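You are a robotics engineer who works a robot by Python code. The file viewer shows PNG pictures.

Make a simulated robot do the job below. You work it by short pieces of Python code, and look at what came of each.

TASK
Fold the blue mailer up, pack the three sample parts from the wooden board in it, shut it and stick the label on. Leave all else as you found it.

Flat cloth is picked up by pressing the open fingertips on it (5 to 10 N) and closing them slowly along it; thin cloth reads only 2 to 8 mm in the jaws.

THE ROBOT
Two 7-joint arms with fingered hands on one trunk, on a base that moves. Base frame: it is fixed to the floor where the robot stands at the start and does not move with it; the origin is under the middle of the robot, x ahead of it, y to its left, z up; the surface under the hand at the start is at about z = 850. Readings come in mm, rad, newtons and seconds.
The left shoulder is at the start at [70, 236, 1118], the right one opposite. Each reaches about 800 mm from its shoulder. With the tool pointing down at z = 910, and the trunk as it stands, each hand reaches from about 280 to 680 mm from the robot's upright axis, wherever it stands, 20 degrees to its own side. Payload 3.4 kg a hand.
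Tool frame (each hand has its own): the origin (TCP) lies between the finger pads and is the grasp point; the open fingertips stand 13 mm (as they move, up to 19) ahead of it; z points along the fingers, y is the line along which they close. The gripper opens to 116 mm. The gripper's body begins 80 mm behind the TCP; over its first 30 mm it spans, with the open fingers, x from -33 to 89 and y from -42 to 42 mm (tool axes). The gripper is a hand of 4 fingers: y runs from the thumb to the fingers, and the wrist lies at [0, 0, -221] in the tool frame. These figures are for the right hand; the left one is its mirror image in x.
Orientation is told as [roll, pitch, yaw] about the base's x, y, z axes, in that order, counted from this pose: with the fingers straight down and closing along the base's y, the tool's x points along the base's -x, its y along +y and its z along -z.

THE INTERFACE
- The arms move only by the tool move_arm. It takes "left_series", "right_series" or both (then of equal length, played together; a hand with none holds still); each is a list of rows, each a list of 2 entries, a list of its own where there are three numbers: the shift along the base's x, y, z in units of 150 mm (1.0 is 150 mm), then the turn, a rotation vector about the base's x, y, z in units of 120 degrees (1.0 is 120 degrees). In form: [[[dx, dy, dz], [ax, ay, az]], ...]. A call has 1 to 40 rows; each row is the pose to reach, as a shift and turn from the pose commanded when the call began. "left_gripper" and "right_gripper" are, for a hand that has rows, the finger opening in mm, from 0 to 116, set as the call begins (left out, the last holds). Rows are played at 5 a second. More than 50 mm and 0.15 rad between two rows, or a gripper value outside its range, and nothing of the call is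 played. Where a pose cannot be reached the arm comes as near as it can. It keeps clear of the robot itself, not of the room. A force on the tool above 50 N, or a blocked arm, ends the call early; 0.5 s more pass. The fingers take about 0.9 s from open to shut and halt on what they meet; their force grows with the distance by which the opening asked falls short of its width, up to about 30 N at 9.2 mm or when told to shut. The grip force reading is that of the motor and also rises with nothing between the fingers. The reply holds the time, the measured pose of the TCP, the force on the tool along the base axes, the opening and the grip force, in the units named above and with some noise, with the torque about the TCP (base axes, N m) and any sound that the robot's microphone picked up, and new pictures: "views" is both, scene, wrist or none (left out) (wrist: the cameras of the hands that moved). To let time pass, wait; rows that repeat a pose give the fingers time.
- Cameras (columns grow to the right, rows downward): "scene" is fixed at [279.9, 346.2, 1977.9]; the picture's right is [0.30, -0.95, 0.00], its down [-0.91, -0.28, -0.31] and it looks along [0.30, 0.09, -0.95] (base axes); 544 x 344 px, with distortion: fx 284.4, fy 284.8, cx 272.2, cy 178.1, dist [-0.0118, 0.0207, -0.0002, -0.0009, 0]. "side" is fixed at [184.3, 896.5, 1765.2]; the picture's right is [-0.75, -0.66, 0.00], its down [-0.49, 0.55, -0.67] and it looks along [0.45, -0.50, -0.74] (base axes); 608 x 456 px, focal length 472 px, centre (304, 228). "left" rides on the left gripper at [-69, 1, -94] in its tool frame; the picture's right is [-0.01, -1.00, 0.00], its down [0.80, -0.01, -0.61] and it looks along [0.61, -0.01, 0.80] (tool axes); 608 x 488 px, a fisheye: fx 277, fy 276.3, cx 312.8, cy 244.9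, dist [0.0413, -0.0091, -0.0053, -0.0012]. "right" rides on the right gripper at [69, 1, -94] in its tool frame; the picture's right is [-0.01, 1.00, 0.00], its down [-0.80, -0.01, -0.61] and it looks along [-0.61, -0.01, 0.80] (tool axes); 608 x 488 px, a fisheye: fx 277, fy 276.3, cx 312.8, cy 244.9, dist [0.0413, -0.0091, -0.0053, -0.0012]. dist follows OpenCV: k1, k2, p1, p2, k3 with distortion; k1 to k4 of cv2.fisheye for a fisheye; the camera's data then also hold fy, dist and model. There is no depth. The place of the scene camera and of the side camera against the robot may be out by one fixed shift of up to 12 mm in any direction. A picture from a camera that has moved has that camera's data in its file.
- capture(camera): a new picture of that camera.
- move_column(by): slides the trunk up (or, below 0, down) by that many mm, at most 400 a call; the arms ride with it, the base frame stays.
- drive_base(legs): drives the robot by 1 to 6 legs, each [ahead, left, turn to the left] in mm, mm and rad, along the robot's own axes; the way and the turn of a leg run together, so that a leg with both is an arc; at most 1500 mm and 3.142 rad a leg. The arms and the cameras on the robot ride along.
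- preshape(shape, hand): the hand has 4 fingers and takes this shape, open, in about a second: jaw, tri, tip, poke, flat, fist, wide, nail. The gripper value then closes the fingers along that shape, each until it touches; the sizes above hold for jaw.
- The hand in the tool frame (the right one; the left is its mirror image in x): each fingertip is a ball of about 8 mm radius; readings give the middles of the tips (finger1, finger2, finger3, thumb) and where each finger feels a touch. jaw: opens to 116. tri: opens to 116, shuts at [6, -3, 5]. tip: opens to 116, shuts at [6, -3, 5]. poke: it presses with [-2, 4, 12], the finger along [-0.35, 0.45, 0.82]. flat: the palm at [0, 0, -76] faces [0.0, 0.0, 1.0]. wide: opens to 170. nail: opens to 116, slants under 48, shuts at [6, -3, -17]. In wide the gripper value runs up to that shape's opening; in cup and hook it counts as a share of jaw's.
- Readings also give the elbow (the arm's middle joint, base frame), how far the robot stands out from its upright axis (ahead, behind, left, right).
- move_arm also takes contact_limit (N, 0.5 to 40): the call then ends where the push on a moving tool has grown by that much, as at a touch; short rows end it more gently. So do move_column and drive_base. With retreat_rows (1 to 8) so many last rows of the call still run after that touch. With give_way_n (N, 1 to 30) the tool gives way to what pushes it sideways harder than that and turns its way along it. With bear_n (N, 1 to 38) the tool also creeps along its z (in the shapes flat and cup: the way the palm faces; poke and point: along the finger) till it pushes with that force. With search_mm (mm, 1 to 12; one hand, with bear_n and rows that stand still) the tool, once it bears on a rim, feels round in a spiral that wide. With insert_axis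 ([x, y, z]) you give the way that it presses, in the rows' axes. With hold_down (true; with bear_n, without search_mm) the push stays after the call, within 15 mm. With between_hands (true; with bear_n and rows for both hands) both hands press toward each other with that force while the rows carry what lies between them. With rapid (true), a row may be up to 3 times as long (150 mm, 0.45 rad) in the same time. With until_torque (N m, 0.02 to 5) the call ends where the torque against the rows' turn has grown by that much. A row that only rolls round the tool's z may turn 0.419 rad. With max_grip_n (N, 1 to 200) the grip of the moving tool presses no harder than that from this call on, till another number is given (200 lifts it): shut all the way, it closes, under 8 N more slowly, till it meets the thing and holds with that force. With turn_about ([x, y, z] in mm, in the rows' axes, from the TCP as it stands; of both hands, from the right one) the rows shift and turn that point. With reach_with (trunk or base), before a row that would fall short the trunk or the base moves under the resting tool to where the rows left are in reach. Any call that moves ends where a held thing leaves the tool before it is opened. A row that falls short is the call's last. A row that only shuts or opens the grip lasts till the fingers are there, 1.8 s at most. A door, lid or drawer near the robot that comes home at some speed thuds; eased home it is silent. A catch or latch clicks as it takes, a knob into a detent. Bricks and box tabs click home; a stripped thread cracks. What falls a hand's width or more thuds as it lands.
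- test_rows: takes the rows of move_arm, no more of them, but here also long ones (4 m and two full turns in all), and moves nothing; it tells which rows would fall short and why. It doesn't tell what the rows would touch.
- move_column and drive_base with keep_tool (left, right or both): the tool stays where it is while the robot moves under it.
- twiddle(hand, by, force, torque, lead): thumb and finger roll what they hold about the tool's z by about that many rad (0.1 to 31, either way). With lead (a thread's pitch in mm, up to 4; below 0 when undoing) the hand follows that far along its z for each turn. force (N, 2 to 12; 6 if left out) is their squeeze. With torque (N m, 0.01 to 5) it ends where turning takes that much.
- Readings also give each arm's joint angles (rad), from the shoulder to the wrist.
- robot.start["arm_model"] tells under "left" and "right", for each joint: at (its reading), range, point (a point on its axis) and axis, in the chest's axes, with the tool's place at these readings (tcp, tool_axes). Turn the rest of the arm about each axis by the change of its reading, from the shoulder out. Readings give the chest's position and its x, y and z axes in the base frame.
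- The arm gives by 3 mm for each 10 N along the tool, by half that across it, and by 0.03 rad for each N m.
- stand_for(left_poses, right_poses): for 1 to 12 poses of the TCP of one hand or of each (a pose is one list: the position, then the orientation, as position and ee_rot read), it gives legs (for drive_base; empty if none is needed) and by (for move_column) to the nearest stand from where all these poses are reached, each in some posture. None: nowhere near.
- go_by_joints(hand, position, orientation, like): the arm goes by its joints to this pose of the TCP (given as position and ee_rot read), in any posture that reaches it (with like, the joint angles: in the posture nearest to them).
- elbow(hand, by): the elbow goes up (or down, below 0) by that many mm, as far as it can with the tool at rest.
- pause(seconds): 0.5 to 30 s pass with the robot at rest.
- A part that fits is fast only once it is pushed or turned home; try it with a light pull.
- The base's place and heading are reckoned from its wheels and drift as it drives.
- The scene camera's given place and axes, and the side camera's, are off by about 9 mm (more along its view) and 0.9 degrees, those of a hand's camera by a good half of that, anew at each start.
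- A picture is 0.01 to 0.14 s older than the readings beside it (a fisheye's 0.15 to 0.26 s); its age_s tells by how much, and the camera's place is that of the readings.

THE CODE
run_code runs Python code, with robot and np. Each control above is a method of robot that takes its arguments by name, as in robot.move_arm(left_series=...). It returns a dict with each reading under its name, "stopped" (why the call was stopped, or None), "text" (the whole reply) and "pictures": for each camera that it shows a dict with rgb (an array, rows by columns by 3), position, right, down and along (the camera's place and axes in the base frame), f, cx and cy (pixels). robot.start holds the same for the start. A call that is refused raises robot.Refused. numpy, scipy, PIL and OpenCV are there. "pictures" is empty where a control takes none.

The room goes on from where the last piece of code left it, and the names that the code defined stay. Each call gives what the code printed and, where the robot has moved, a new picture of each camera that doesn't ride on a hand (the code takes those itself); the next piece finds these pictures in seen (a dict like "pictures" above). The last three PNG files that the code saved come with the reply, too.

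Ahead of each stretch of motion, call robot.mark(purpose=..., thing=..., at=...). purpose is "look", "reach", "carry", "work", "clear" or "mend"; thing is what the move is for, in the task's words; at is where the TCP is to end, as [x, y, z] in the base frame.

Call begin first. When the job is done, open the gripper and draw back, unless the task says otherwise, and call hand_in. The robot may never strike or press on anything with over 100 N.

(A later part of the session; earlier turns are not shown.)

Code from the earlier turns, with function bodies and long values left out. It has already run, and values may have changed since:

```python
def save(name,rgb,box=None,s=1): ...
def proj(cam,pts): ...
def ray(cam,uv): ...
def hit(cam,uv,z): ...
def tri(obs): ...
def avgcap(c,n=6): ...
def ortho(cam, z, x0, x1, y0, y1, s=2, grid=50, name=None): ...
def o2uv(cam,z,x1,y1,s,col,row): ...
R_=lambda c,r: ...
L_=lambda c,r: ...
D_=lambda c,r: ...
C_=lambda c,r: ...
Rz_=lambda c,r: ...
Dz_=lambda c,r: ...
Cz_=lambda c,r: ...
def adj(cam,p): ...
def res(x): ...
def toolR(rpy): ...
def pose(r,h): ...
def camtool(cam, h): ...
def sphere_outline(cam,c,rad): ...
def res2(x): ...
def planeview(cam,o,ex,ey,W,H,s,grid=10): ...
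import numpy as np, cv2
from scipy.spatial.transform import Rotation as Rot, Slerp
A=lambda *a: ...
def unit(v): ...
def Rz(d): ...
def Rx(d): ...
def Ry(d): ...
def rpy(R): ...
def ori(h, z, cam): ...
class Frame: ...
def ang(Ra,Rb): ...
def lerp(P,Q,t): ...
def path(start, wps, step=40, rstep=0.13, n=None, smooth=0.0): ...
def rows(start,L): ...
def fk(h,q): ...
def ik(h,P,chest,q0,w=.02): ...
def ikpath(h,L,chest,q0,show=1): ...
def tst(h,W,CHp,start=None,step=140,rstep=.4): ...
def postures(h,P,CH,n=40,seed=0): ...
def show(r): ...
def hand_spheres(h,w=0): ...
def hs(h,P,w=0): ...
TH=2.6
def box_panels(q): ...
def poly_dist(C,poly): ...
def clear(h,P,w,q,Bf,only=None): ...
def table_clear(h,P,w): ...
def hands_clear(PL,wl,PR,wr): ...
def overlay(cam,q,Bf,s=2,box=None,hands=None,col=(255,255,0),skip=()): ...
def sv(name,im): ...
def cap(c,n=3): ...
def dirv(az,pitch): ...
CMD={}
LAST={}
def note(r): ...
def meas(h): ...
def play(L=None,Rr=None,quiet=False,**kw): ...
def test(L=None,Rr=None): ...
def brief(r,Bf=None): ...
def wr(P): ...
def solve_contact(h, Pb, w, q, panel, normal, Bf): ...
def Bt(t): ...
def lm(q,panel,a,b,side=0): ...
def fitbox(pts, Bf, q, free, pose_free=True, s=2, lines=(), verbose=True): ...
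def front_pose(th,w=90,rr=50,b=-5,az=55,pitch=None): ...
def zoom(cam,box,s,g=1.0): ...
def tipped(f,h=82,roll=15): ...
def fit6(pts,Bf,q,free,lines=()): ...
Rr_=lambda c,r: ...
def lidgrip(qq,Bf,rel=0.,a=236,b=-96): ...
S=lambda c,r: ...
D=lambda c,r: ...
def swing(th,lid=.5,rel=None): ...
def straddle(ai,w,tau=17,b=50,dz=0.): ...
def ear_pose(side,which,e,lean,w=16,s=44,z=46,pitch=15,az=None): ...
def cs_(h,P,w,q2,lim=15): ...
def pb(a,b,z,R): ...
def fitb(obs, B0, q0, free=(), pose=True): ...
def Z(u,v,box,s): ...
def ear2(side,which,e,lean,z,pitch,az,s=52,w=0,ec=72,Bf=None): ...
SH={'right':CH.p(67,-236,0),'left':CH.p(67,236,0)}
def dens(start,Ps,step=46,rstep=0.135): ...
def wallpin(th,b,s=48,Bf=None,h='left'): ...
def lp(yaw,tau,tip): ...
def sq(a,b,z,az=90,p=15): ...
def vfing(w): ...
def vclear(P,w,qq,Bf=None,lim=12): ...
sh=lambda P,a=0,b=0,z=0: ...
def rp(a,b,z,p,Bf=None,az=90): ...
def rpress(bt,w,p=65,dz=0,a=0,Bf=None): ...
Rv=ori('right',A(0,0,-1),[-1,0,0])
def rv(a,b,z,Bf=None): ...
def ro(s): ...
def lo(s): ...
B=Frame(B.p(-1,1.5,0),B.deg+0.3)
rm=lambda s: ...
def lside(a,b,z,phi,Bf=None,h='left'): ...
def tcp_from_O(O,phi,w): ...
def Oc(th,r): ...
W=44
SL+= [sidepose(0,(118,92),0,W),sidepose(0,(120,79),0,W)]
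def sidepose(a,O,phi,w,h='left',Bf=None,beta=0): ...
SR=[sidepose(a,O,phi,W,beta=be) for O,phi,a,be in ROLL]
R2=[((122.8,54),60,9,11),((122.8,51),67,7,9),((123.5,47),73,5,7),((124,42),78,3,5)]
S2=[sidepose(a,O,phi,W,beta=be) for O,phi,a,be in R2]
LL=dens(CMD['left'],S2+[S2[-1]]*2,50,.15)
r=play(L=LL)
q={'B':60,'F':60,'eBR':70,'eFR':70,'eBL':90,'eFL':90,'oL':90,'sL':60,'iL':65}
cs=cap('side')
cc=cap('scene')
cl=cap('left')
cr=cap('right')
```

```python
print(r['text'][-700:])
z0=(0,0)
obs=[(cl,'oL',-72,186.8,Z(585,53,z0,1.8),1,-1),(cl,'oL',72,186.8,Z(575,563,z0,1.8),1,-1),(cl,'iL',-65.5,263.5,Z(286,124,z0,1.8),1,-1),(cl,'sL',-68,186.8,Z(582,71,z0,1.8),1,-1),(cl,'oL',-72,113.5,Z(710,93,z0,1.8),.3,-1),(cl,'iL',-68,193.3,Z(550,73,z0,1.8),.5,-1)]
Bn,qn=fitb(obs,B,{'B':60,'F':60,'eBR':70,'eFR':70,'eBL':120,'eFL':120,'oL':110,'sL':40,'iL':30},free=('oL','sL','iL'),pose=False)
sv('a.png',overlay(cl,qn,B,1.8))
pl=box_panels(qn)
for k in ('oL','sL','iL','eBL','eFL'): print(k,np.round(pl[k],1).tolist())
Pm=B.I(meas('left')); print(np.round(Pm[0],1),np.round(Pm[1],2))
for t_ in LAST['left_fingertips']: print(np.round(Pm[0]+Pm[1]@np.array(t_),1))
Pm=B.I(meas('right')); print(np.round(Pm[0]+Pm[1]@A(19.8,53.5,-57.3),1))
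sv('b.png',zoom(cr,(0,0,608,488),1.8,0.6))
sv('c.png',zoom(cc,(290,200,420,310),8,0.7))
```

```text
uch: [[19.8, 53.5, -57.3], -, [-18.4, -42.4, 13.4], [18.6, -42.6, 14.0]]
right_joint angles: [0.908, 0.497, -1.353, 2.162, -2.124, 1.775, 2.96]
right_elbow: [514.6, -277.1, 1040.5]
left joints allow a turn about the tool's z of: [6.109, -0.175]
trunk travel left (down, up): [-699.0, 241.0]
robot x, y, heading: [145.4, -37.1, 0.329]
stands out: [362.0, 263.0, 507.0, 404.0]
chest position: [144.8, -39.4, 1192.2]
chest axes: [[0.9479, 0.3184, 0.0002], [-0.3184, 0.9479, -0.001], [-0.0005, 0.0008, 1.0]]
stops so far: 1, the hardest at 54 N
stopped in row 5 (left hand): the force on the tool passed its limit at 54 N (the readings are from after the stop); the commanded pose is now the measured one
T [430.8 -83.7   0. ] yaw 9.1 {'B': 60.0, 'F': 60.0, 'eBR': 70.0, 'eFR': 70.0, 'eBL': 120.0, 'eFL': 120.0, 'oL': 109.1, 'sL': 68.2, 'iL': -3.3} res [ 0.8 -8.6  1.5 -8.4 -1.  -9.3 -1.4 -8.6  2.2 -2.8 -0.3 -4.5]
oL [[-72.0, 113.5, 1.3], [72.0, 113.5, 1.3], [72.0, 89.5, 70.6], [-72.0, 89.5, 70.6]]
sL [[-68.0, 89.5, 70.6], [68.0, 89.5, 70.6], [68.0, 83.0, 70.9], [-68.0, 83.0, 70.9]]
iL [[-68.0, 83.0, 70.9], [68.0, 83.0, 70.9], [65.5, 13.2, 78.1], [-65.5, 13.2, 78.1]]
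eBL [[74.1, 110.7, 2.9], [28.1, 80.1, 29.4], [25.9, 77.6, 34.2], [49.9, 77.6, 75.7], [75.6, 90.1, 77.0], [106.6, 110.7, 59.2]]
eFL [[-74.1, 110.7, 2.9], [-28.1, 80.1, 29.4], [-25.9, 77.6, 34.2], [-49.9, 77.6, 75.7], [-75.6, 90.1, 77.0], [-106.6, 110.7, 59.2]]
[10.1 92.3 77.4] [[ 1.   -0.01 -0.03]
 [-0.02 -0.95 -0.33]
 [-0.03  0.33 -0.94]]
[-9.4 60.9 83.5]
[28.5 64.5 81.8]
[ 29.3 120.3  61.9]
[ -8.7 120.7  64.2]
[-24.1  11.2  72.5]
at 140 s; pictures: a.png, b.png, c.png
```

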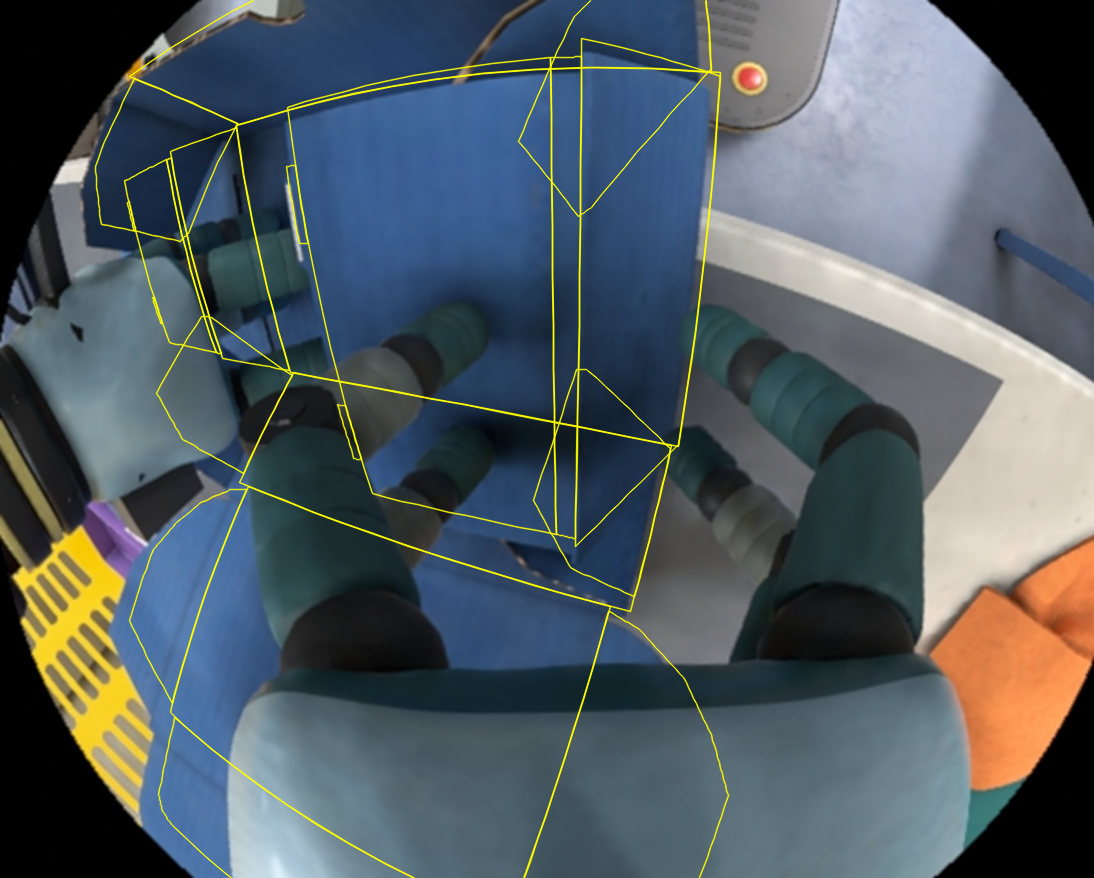

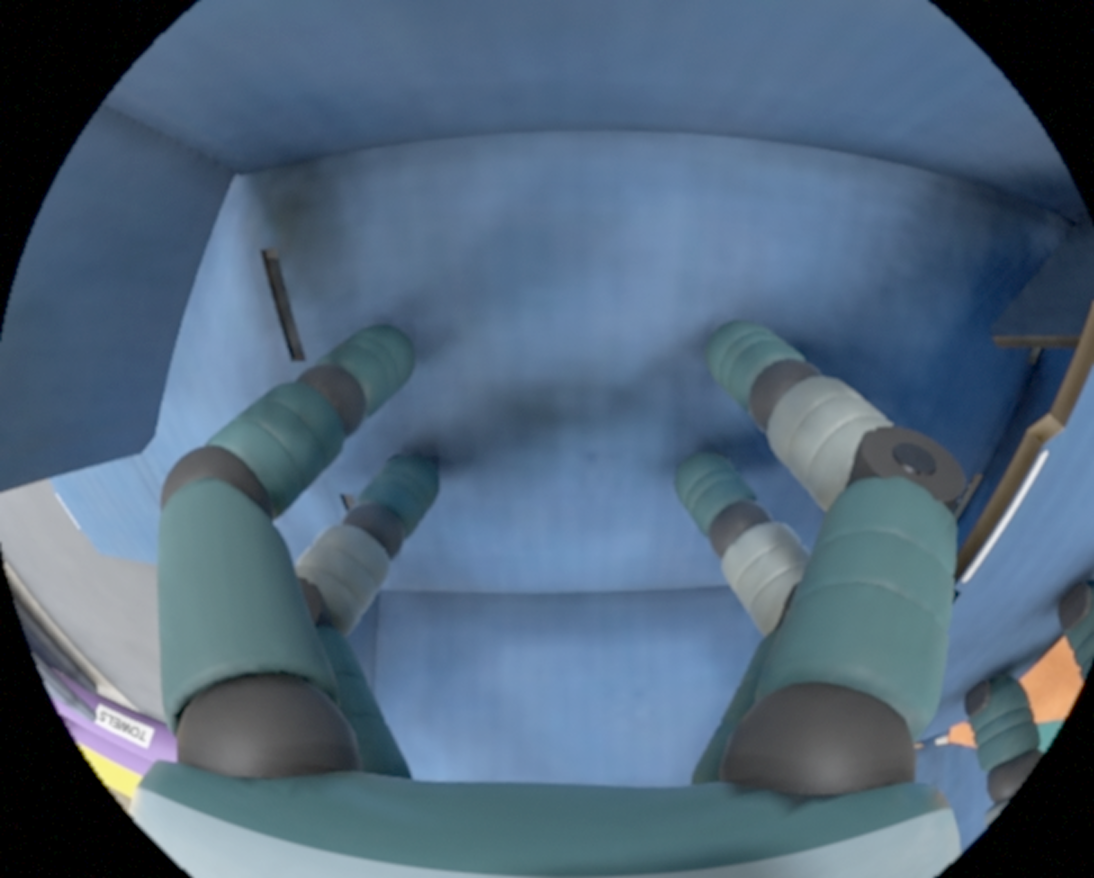

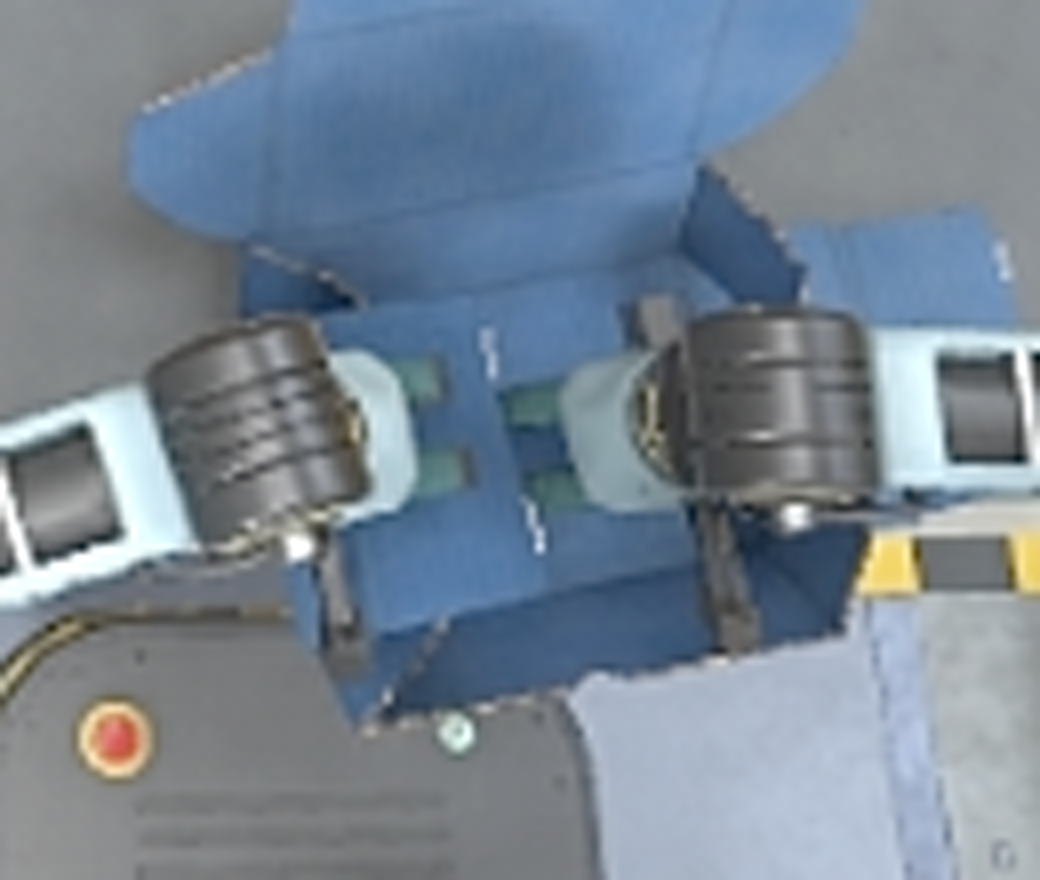

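```python
CMD['right']=meas('right')
Rh_=(CMD['right'][0]+A(0,0,-5),CMD['right'][1])
R3=[((124,64),63,10,8),((127,66),55,10,11),((131,68),47,9,12),((136,68),39,7,12),((142,68),31,3,11),((149,67),23,-2,9),((156,67),15,-8,6),((163,67),7,-12,3)]
LL=dens(CMD['left'],[sidepose(a,O,phi,W,beta=be) for O,phi,a,be in R3],50,.15); print(len(LL))
test(L=LL)
robot.mark(purpose='mend',thing='blue mailer (let the left side wall back)',at=[float(v) for v in LL[-1][0]])
r=play(L=LL,Rr=[Rh_]*len(LL))
q={'B':65,'F':65,'eBR':70,'eFR':70,'eBL':72,'eFL':72,'oL':60,'sL':30,'iL':0}
cs=cap('side'); cc=cap('scene'); cl=cap('left'); cr=cap('right')
sv('a.png',overlay(cc,q,B,5,box=(240,180,460,320)))
sv('b.png',overlay(cl,q,B,1.6))
sv('c.png',overlay(cs,q,B,4,box=(340,100,608,380)))
```

```text
9
9 rows: every row is in reach
t 143.6 stopped: None ['right_touch: [[18.1, 44.3, 12.4], [-19.2, 45.6, 12.1], [-19.6, -44.9, 13.2], [19.1, -45.2, 12.2]]', "left joints allow a turn about the tool's z of: [3.665, -3.142]", "right joints allow a turn about the tool's z of: [0.175, -6.109]", 'stops so far: 1, the hardest at 54 N']
  left box pos [-13.7 164.2  93.7] err [-1.7 -0.1 -3.7] 0.036 F [-0.8  0.5 -0.1] T [-0.04 -0.03  0.02] w 46.6 g 0.1
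  right box pos [ -4.2 -42.6  14.8] err [ 0.5 -0.1  4.5] 0.003 F [-1.9 -1.6 17.8] T [-0.04  0.19 -0.02] w 65.4 g 0.1
at 144 s; pictures: scene, side, a.png, b.png, c.png
```

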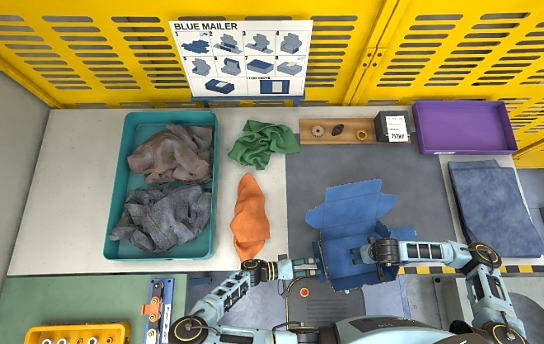

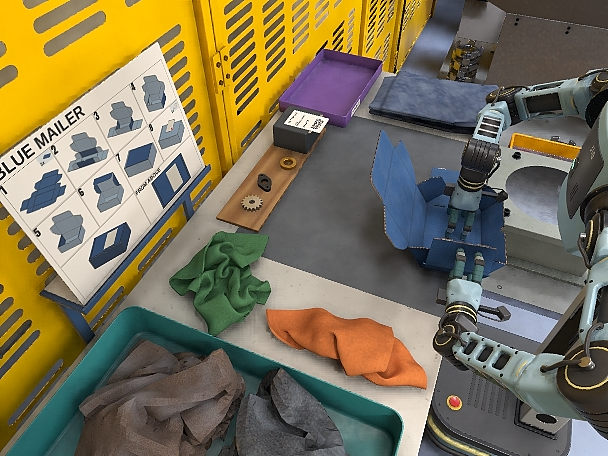

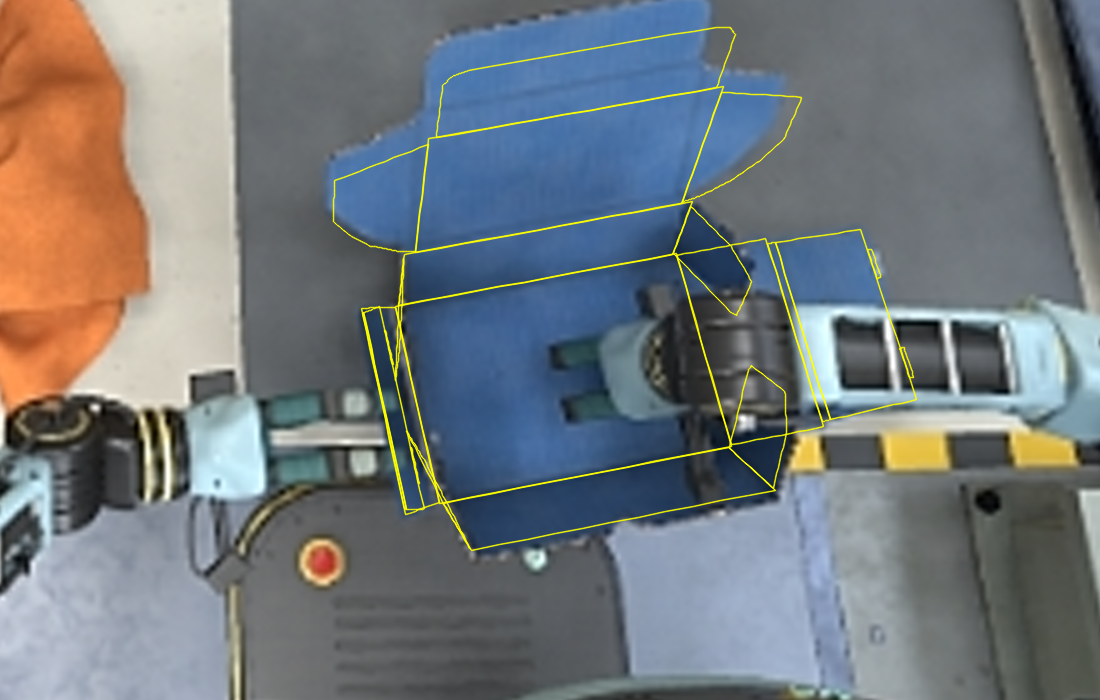

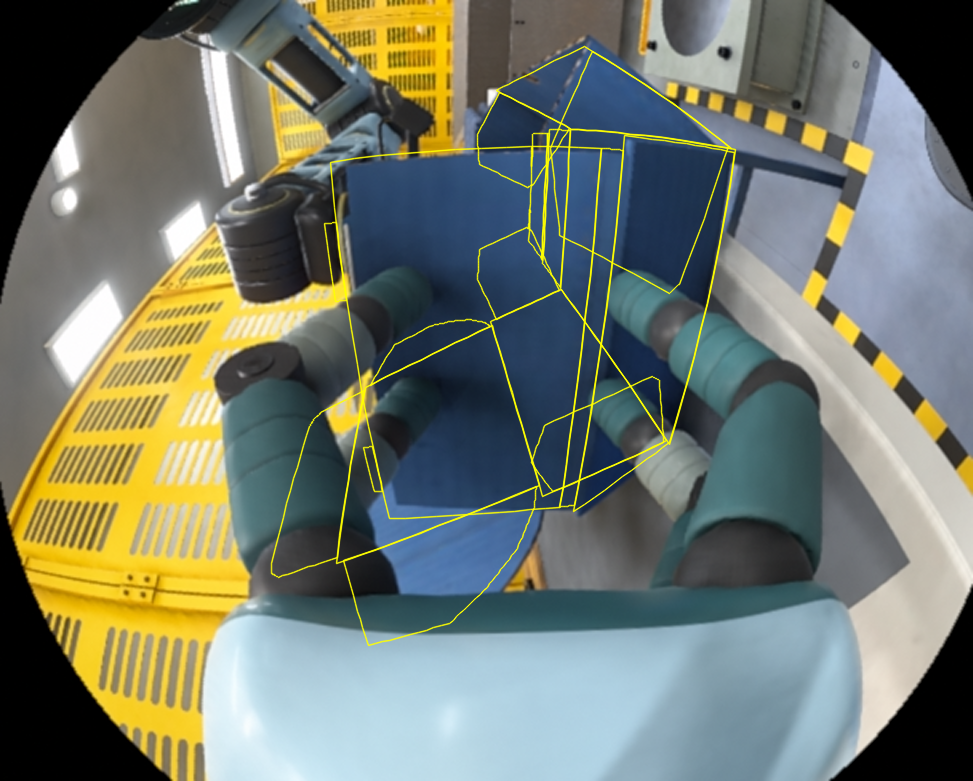

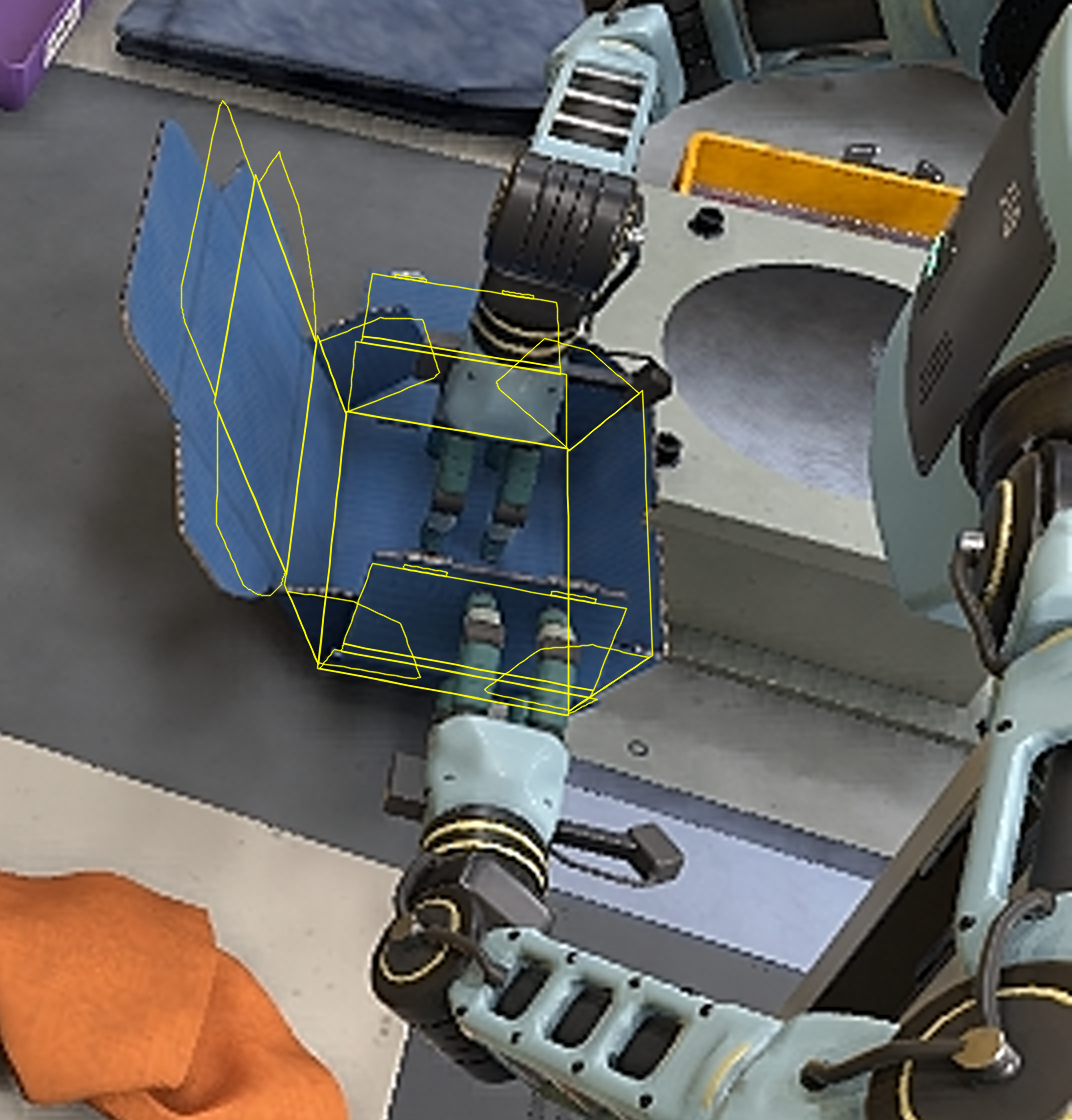

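```python
q={'B':59,'F':59,'eBR':70,'eFR':70,'eBL':78,'eFL':78,'oL':60,'sL':34,'iL':0}
def strad(ai,w,tau,b,dz=0.):
    R=ori('left',dirv(180,90-tau),[0,1,0]); ys=np.sign(R[0,1])
    return B.P(A(ai,b,TH+9+dz)-R@A(0,ys*(w/2+8),5),R)
for ai in (0,3,6,9):
    P=strad(ai,76,12,62); print(ai,np.round(B.I(P)[0],1),cs_('left',P,76,dict(q,F=90,B=90),25),hands_clear(P,76,meas('right'),64))
L0=CMD['left']; LE=strad(-28,76,12,64,30)
print(np.degrees(np.linalg.norm(Rot.from_matrix(LE[1]@L0[1].T).as_rotvec())), np.round(B.I(LE)[0]))
pp=[(-8,182,112),(0,190,140),(8,188,168),(14,178,190),(18,160,200),(18,138,202),(14,116,198),(4,98,188),(-12,85,172),(-32,76,152),(-54,70,130),(-72,66,108),(-80,64,84),(-78,63,60)]
LA=[(B.p(*p),lerp(L0,LE,min(1,(i+1)/13.5))[1]) for i,p in enumerate(pp)]
for P in LA: print(np.round(B.I(P)[0]),cs_('left',P,76,q,12),round(np.linalg.norm(wr(P)-SH['left'])),hands_clear(P,76,meas('right'),64))
test(L=dens(L0,LA+[strad(6,76,12,62,8),strad(6,76,12,62,-6)],50,.15))
```

```text
0 [-44.   62.   26.1] {'base': (1.0, 7), 'F': (2.5, 5), 'lid': (20.6, 12), 'tuck': (14.9, 12), 'eFL': (22.1, 5), 'oL': (24.8, 7), 'iL': (-9.6, 13)} -5.4
3 [-41.   62.   26.1] {'base': (1.0, 7), 'F': (-0.5, 5), 'lid': (17.8, 12), 'tuck': (11.9, 12), 'eFL': (21.0, 4), 'oL': (24.8, 7), 'iL': (-9.6, 13)} -5.2
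6 [-38.   62.   26.1] {'base': (1.0, 7), 'F': (-3.5, 5), 'lid': (15.0, 12), 'tuck': (8.9, 12), 'eFL': (19.9, 4), 'oL': (24.8, 7), 'iL': (-9.6, 13)} -4.9
9 [-35.   62.   26.1] {'base': (1.0, 7), 'F': (-6.5, 5), 'lid': (12.3, 12), 'tuck': (5.9, 12), 'eFL': (19.1, 4), 'oL': (24.8, 7), 'iL': (-9.6, 13)} -4.5
107.81135850245364 [-72.  64.  56.]
[ -8. 182. 112.] {} 312 152.9
[  0. 190. 140.] {} 307 155.2
[  8. 188. 168.] {} 304 145.1
[ 14. 178. 190.] {} 303 130.8
[ 18. 160. 200.] {} 304 110.4
[ 18. 138. 202.] {} 305 86.4
[ 14. 116. 198.] {'iL': (7.5, 7)} 305 63.4
[  4.  98. 188.] {} 301 47.9
[-12.  85. 172.] {} 291 46.2
[-32.  76. 152.] {} 279 49.1
[-54.  70. 130.] {} 267 26.9
[-72.  66. 108.] {} 260 14.7
[-80.  64.  84.] {} 263 17.7
[-78.  63.  60.] {'F': (6.0, 7), 'iL': (2.6, 13)} 272 6.0
16 rows: every row is in reach
at 144 s; pictures: scene, side
```

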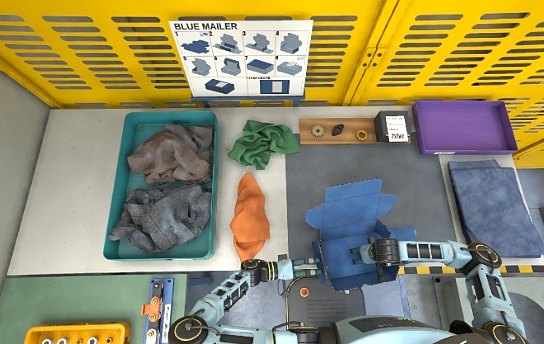

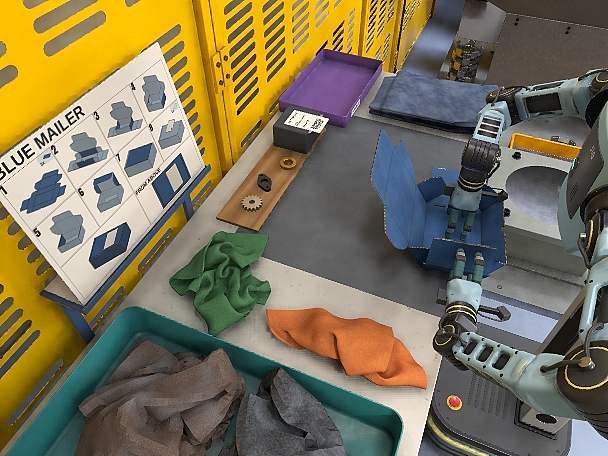

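```python
def rot_about(P,pt,R): return (pt+R@(P[0]-pt),R@P[1])
Rc=CMD['right']; piv=Rc[0]+B.R@A(0,-40,-13)
Rt=lambda d: rot_about(Rc,piv,B.R@Rx(d)@B.R.T)
print(np.round(B.I(Rt(12))[0],1), np.round(B.inv(wr(Rt(12)))))
bL=48
pp=[(-8,182,112),(0,190,140),(8,188,168),(14,178,190),(18,160,202),(18,136,205),(14,110,202),(4,88,190),(-12,72,172),(-32,61,152),(-54,54,130),(-72,50,108),(-82,bL,84),(-80,bL,60)]
LA=[(B.p(*p),lerp(L0,LE,min(1,(i+1)/13.5))[1]) for i,p in enumerate(pp)]
LA+=[strad(-18,76,12,bL,16),strad(-2,76,12,bL,8),strad(3,76,12,bL,0),strad(3,76,12,bL,-7),strad(3,76,12,bL,-7),strad(3,76,12,bL,-7)]
RA=[Rc]*6+[Rt(d) for d in (2,5,8,11,13)]+[Rt(13)]*9
for P,Q in zip(LA,RA): print(np.round(B.I(P)[0]),cs_('left',P,76,q,10),round(np.linalg.norm(wr(P)-SH['left'])),hands_clear(P,76,Q,64),cs_('right',Q,64,q,10))
print(len(dens(L0,LA,50,.15)))
test(L=LA,Rr=RA)
```

```text
[ -4.7 -46.1  18.3] [ -5. -92. 235.]
[ -8. 182. 112.] {} 312 153.2 {'base': (-5.3, 7)}
[  0. 190. 140.] {} 307 154.3 {'base': (-5.3, 7)}
[  8. 188. 168.] {} 304 144.8 {'base': (-5.3, 7)}
[ 14. 178. 190.] {} 303 130.9 {'base': (-5.3, 7)}
[ 18. 160. 202.] {} 304 110.8 {'base': (-5.3, 7)}
[ 18. 136. 205.] {} 305 84.9 {'base': (-5.3, 7)}
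[ 14. 110. 202.] {} 305 65.6 {'base': (-5.3, 7)}
[  4.  88. 190.] {} 303 57.8 {'base': (-5.3, 7)}
[-12.  72. 172.] {} 296 64.3 {'base': (-5.4, 7)}
[-32.  61. 152.] {} 286 64.5 {'base': (-5.4, 7)}
[-54.  54. 130.] {} 276 44.3 {'base': (-5.5, 7)}
[-72.  50. 108.] {} 271 25.2 {'base': (-5.5, 7)}
[-82.  48.  84.] {} 274 16.3 {'base': (-5.5, 7)}
[-80.  48.  60.] {'F': (8.0, 7)} 282 10.6 {'base': (-5.5, 7)}
[-62.  48.  42.] {'F': (-9.5, 6), 'iL': (3.6, 13)} 298 11.4 {'base': (-5.5, 7)}
[-46.  48.  34.] {'base': (9.0, 7), 'F': (-6.1, 7), 'iL': (3.8, 13)} 310 9.7 {'base': (-5.5, 7)}
[-41.  48.  26.] {'base': (1.0, 7), 'F': (-6.0, 7), 'iL': (4.4, 13)} 315 8.8 {'base': (-5.5, 7)}
[-41.  48.  19.] {'base': (-6.0, 7), 'F': (-9.0, 7), 'iL': (4.9, 13)} 317 9.6 {'base': (-5.5, 7)}
[-41.  48.  19.] {'base': (-6.0, 7), 'F': (-9.0, 7), 'iL': (4.9, 13)} 317 9.6 {'base': (-5.5, 7)}
[-41.  48.  19.] {'base': (-6.0, 7), 'F': (-9.0, 7), 'iL': (4.9, 13)} 317 9.6 {'base': (-5.5, 7)}
20
20 rows: every row is in reach
at 144 s; pictures: scene, side
```

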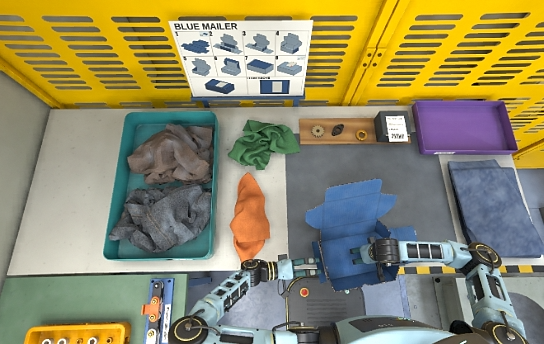

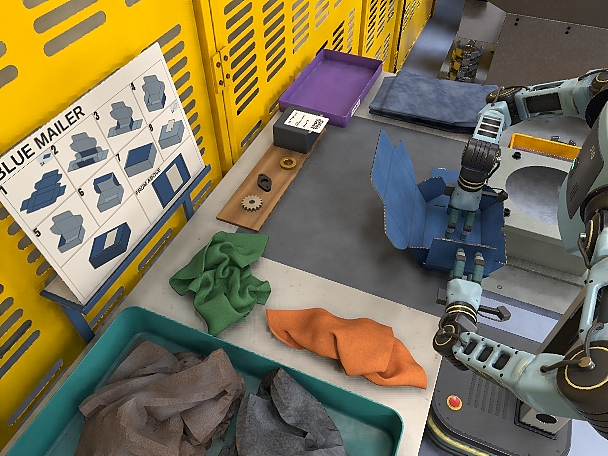

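```python
robot.mark(purpose='mend',thing='blue mailer (hold the base, front wall upright)',at=[float(v) for v in LA[-1][0]])
r=play(L=LA,Rr=RA,left_gripper=76)
q={'B':59,'F':89,'eBR':70,'eFR':70,'eBL':78,'eFL':78,'oL':60,'sL':34,'iL':0}
cs=cap('side'); cc=cap('scene'); cl=cap('left'); cr=cap('right')
sv('a.png',overlay(cr,q,B,1.6))
sv('b.png',overlay(cl,q,B,1.6))
sv('c.png',overlay(cs,q,B,4,box=(340,100,608,380)))
```

```text
t 149.0 stopped: None ['left_mean force: [-3.43, 1.68, 20.0]', 'left_touch: [[-17.3, 44.6, -43.7], [19.1, 45.0, -43.8], [21.6, -49.3, 11.6], [-14.6, -50.0, 13.6]]', 'right_mean force: [-0.26, 2.23, 15.93]', 'right_touch: [-, -, [-18.0, -44.1, 13.2], [18.8, -43.6, 13.0]]', "left joints allow a turn about the tool's z of: [4.712, -1.222]", "right joints allow a turn about the tool's z of: [0.524, -5.934]", 'stops so far: 1, the hardest at 54 N']
  left box pos [-38.1  48.9  21.9] err [2.9 0.9 2.8] 0.047 F [-3.6  2.8 21. ] T [-0.21 -0.58  0.14] w 74.1 g 0.1
  right box pos [ -4.1 -46.5  24.2] err [ 0.6 -0.1  5.2] 0.012 F [ 1.5  2.3 15.5] T [-0.58  0.1   0.04] w 64.0 g 0.0
at 149 s; pictures: scene, side, a.png, b.png, c.png
```

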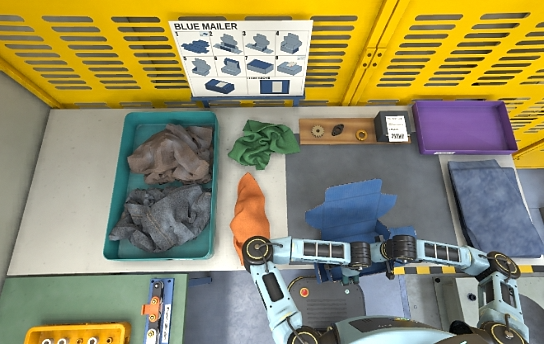

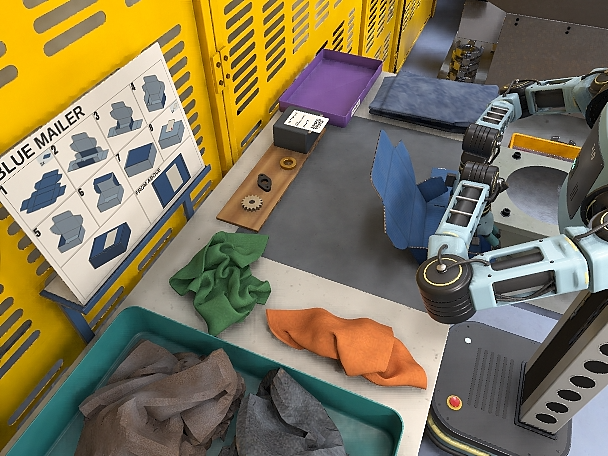

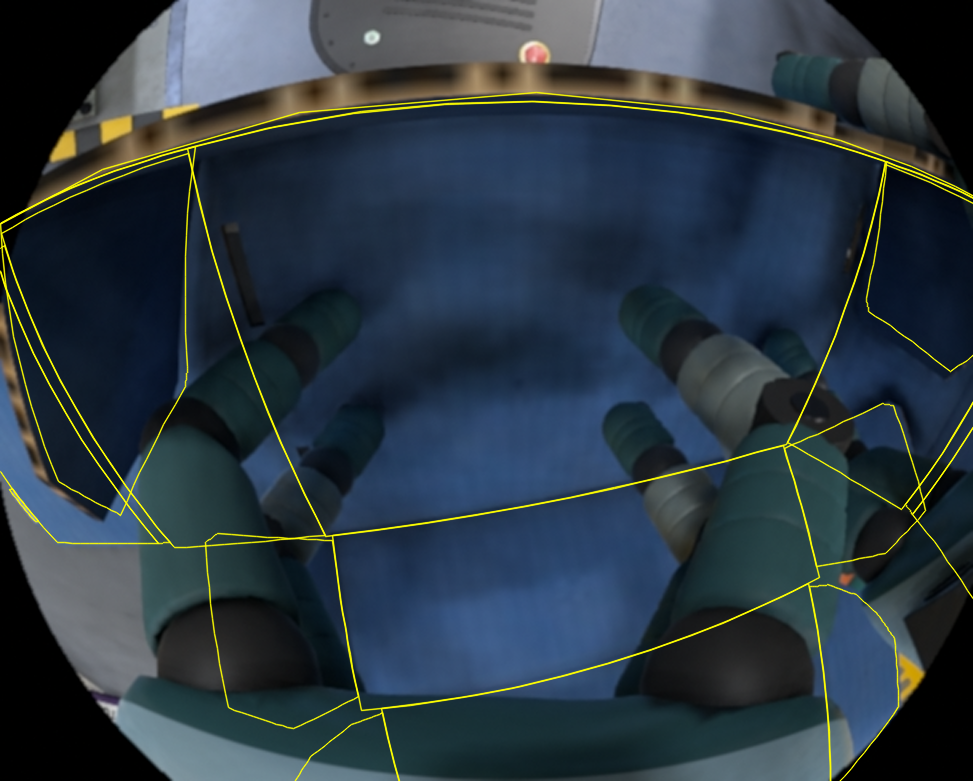

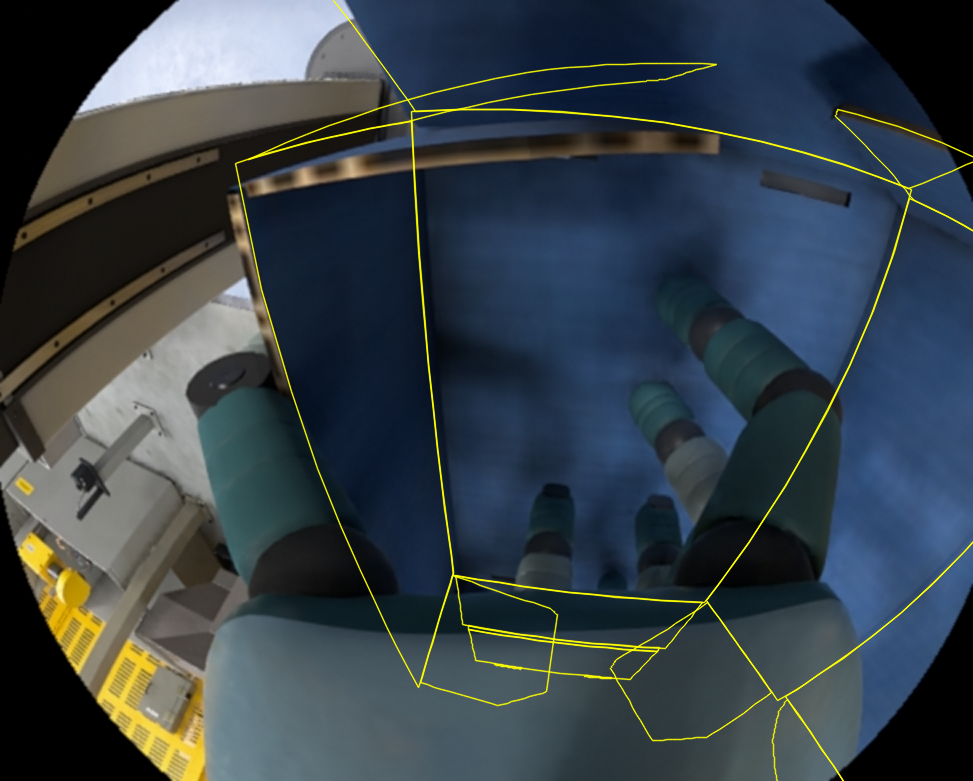

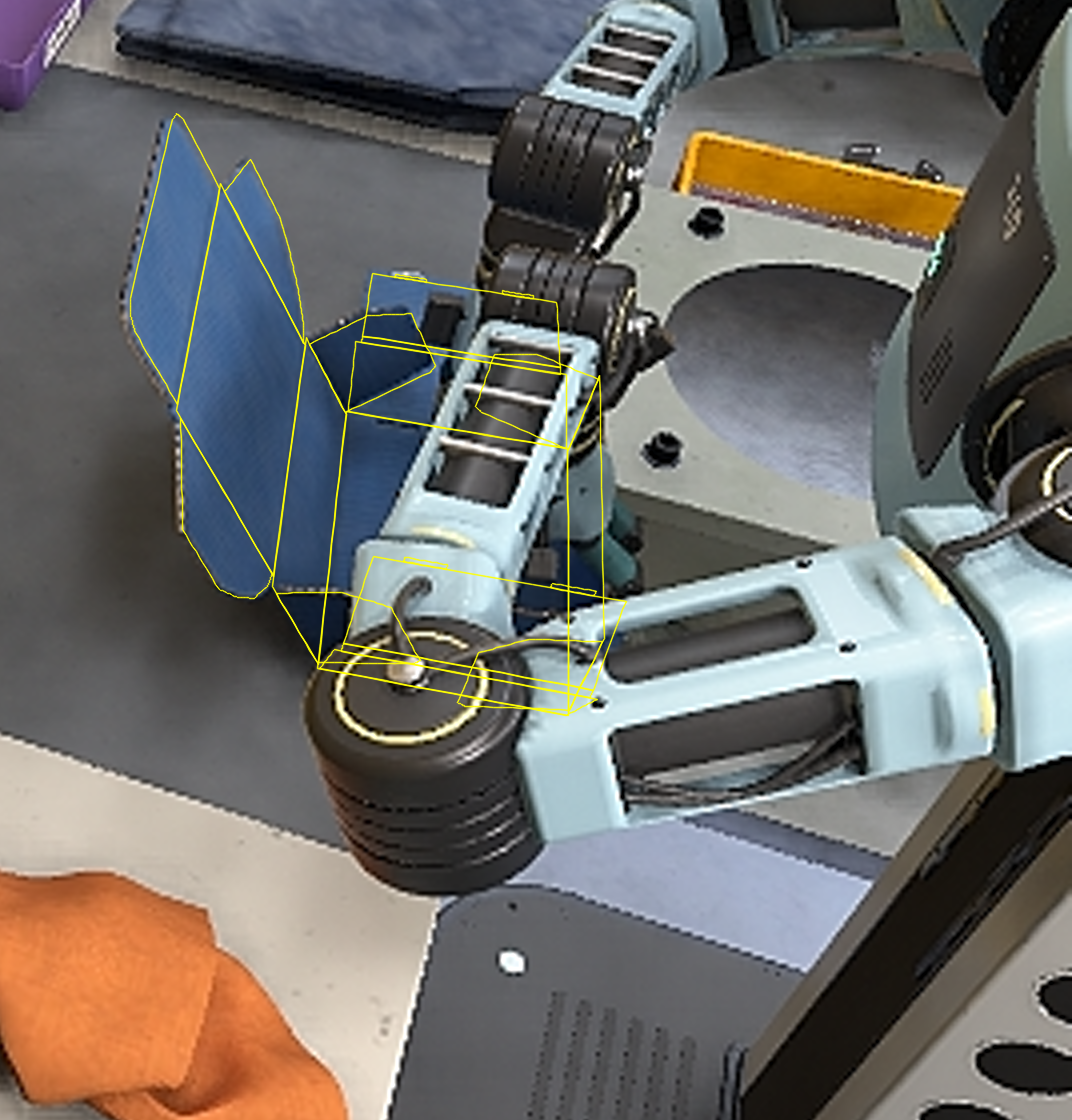

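```python
def rtilt(a,b,z,d=0): return (B.p(a,b,z),B.R@Rx(d)@Rv)
RR=[rtilt(-3,-50,52,12),rtilt(-1,-62,86,10),rtilt(3,-96,100,7),rtilt(6,-126,92,4),rtilt(6.5,-131,68,1),rtilt(6.5,-131,48),rtilt(6.5,-120,46),rtilt(6.5,-106,46),rtilt(6.5,-101,46),rtilt(6.5,-101,46)]
ws=[60,54,48,42,36,30,24,24,24,24]
for P,w in zip(RR,ws): print(np.round(B.I(P)[0]),cs_('right',P,w,q,10),hands_clear(meas('left'),76,P,w))
test(Rr=RR+[rtilt(0,-101,8)])
```

```text
[ -3. -50.  52.] {'eFR': (9.1, 3)} 7.1
[ -1. -62.  86.] {} -5.3
[  3. -96. 100.] {} 26.7
[   6. -126.   92.] {} 57.1
[   7. -131.   68.] {} 69.0
[   7. -131.   48.] {} 68.9
[   7. -120.   46.] {'eFR': (-3.1, 6), 'eBR': (-2.6, 7)} 57.8
[   7. -106.   46.] {'eFR': (-3.1, 6), 'eBR': (-2.7, 7)} 44.0
[   6. -101.   46.] {'eFR': (-0.3, 4), 'eBR': (1.9, 4)} 39.1
[   6. -101.   46.] {'eFR': (-0.3, 4), 'eBR': (1.9, 4)} 39.1
11 rows: every row is in reach
at 149 s; pictures: scene, side
```

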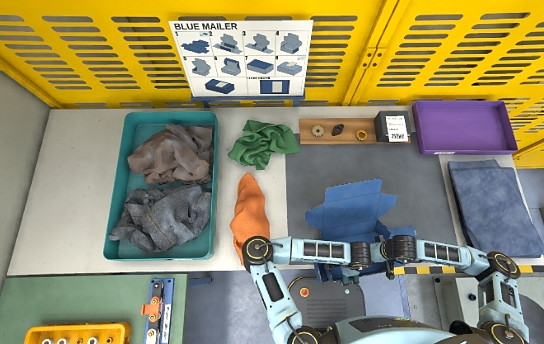

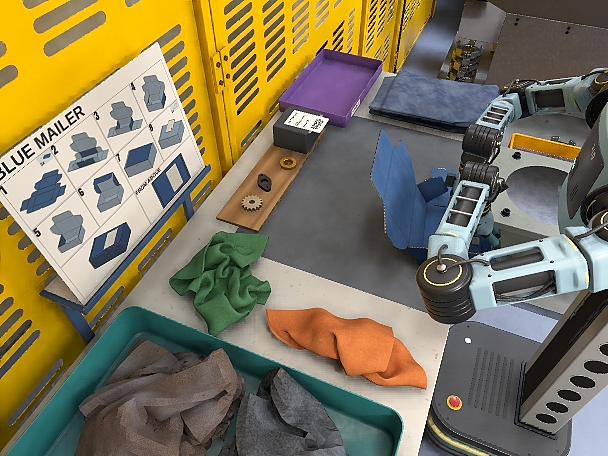

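```python
RR[0]=rtilt(0,-61,50,12); RR[1]=rtilt(3,-83,83,10); RR[2]=rtilt(5,-108,99,7); RR[3]=rtilt(6,-128,90,4)
for P,w in list(zip(RR,ws))[:4]: print(np.round(B.I(P)[0]),cs_('right',P,w,q,12),hands_clear(meas('left'),76,P,w))
robot.mark(purpose='reach',thing='blue mailer (both right ears)',at=[float(v) for v in RR[-1][0]])
r=play(Rr=dens(CMD['right'],RR+[RR[-1]],50,.15),right_gripper=24)
print(r['right_fingertips'])
Pm=B.I(meas('right'))
if 'right_touch' in r: print(r['right_touch'])
q={'B':59,'F':89,'eBR':90,'eFR':90,'eBL':78,'eFL':85,'oL':60,'sL':34,'iL':0}
cs=cap('side'); cc=cap('scene'); cl=cap('left'); cr=cap('right')
sv('a.png',overlay(cr,q,B,1.8))
sv('b.png',zoom(cl,(200,250,500,420),4,0.6))
sv('c.png',overlay(cs,q,B,7,box=(400,140,530,260)))
```

```text
[  0. -61.  50.] {'eFR': (2.7, 3)} 15.7
[  3. -83.  83.] {'eFR': (8.4, 7)} 15.6
[   5. -108.   99.] {} 38.7
[   6. -128.   90.] {} 59.3
t 152.7 stopped: None ['left_mean force: [-8.16, 2.05, 21.08]', 'left_touch: [[-17.1, 43.1, -44.1], [19.5, 43.1, -43.2], [21.9, -50.5, 12.5], -]', 'right_mean force: [0.12, -0.25, -0.48]', "right joints allow a turn about the tool's z of: [0.349, -5.934]", 'stops so far: 1, the hardest at 54 N']
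  left box pos [-40.4  50.3  22.9] err [0.5 2.3 3.8] 0.052 F [-6.1  5.9 20.5] T [-0.3  -0.74  0.13] w 75.4 g 0.1
  right box pos [   7.7 -104.4   43.5] err [ 1.2 -3.4 -2.5] 0.01 F [-0.3 -1.  -0.4] T [-0.01  0.03  0.  ] w 23.4 g 0.1
[[19.0, 20.6, 4.8], [-18.8, 20.6, 3.4], [-19.5, -20.2, 4.8], [19.1, -19.9, 5.3]]
at 153 s; pictures: scene, side, a.png, b.png, c.png
```

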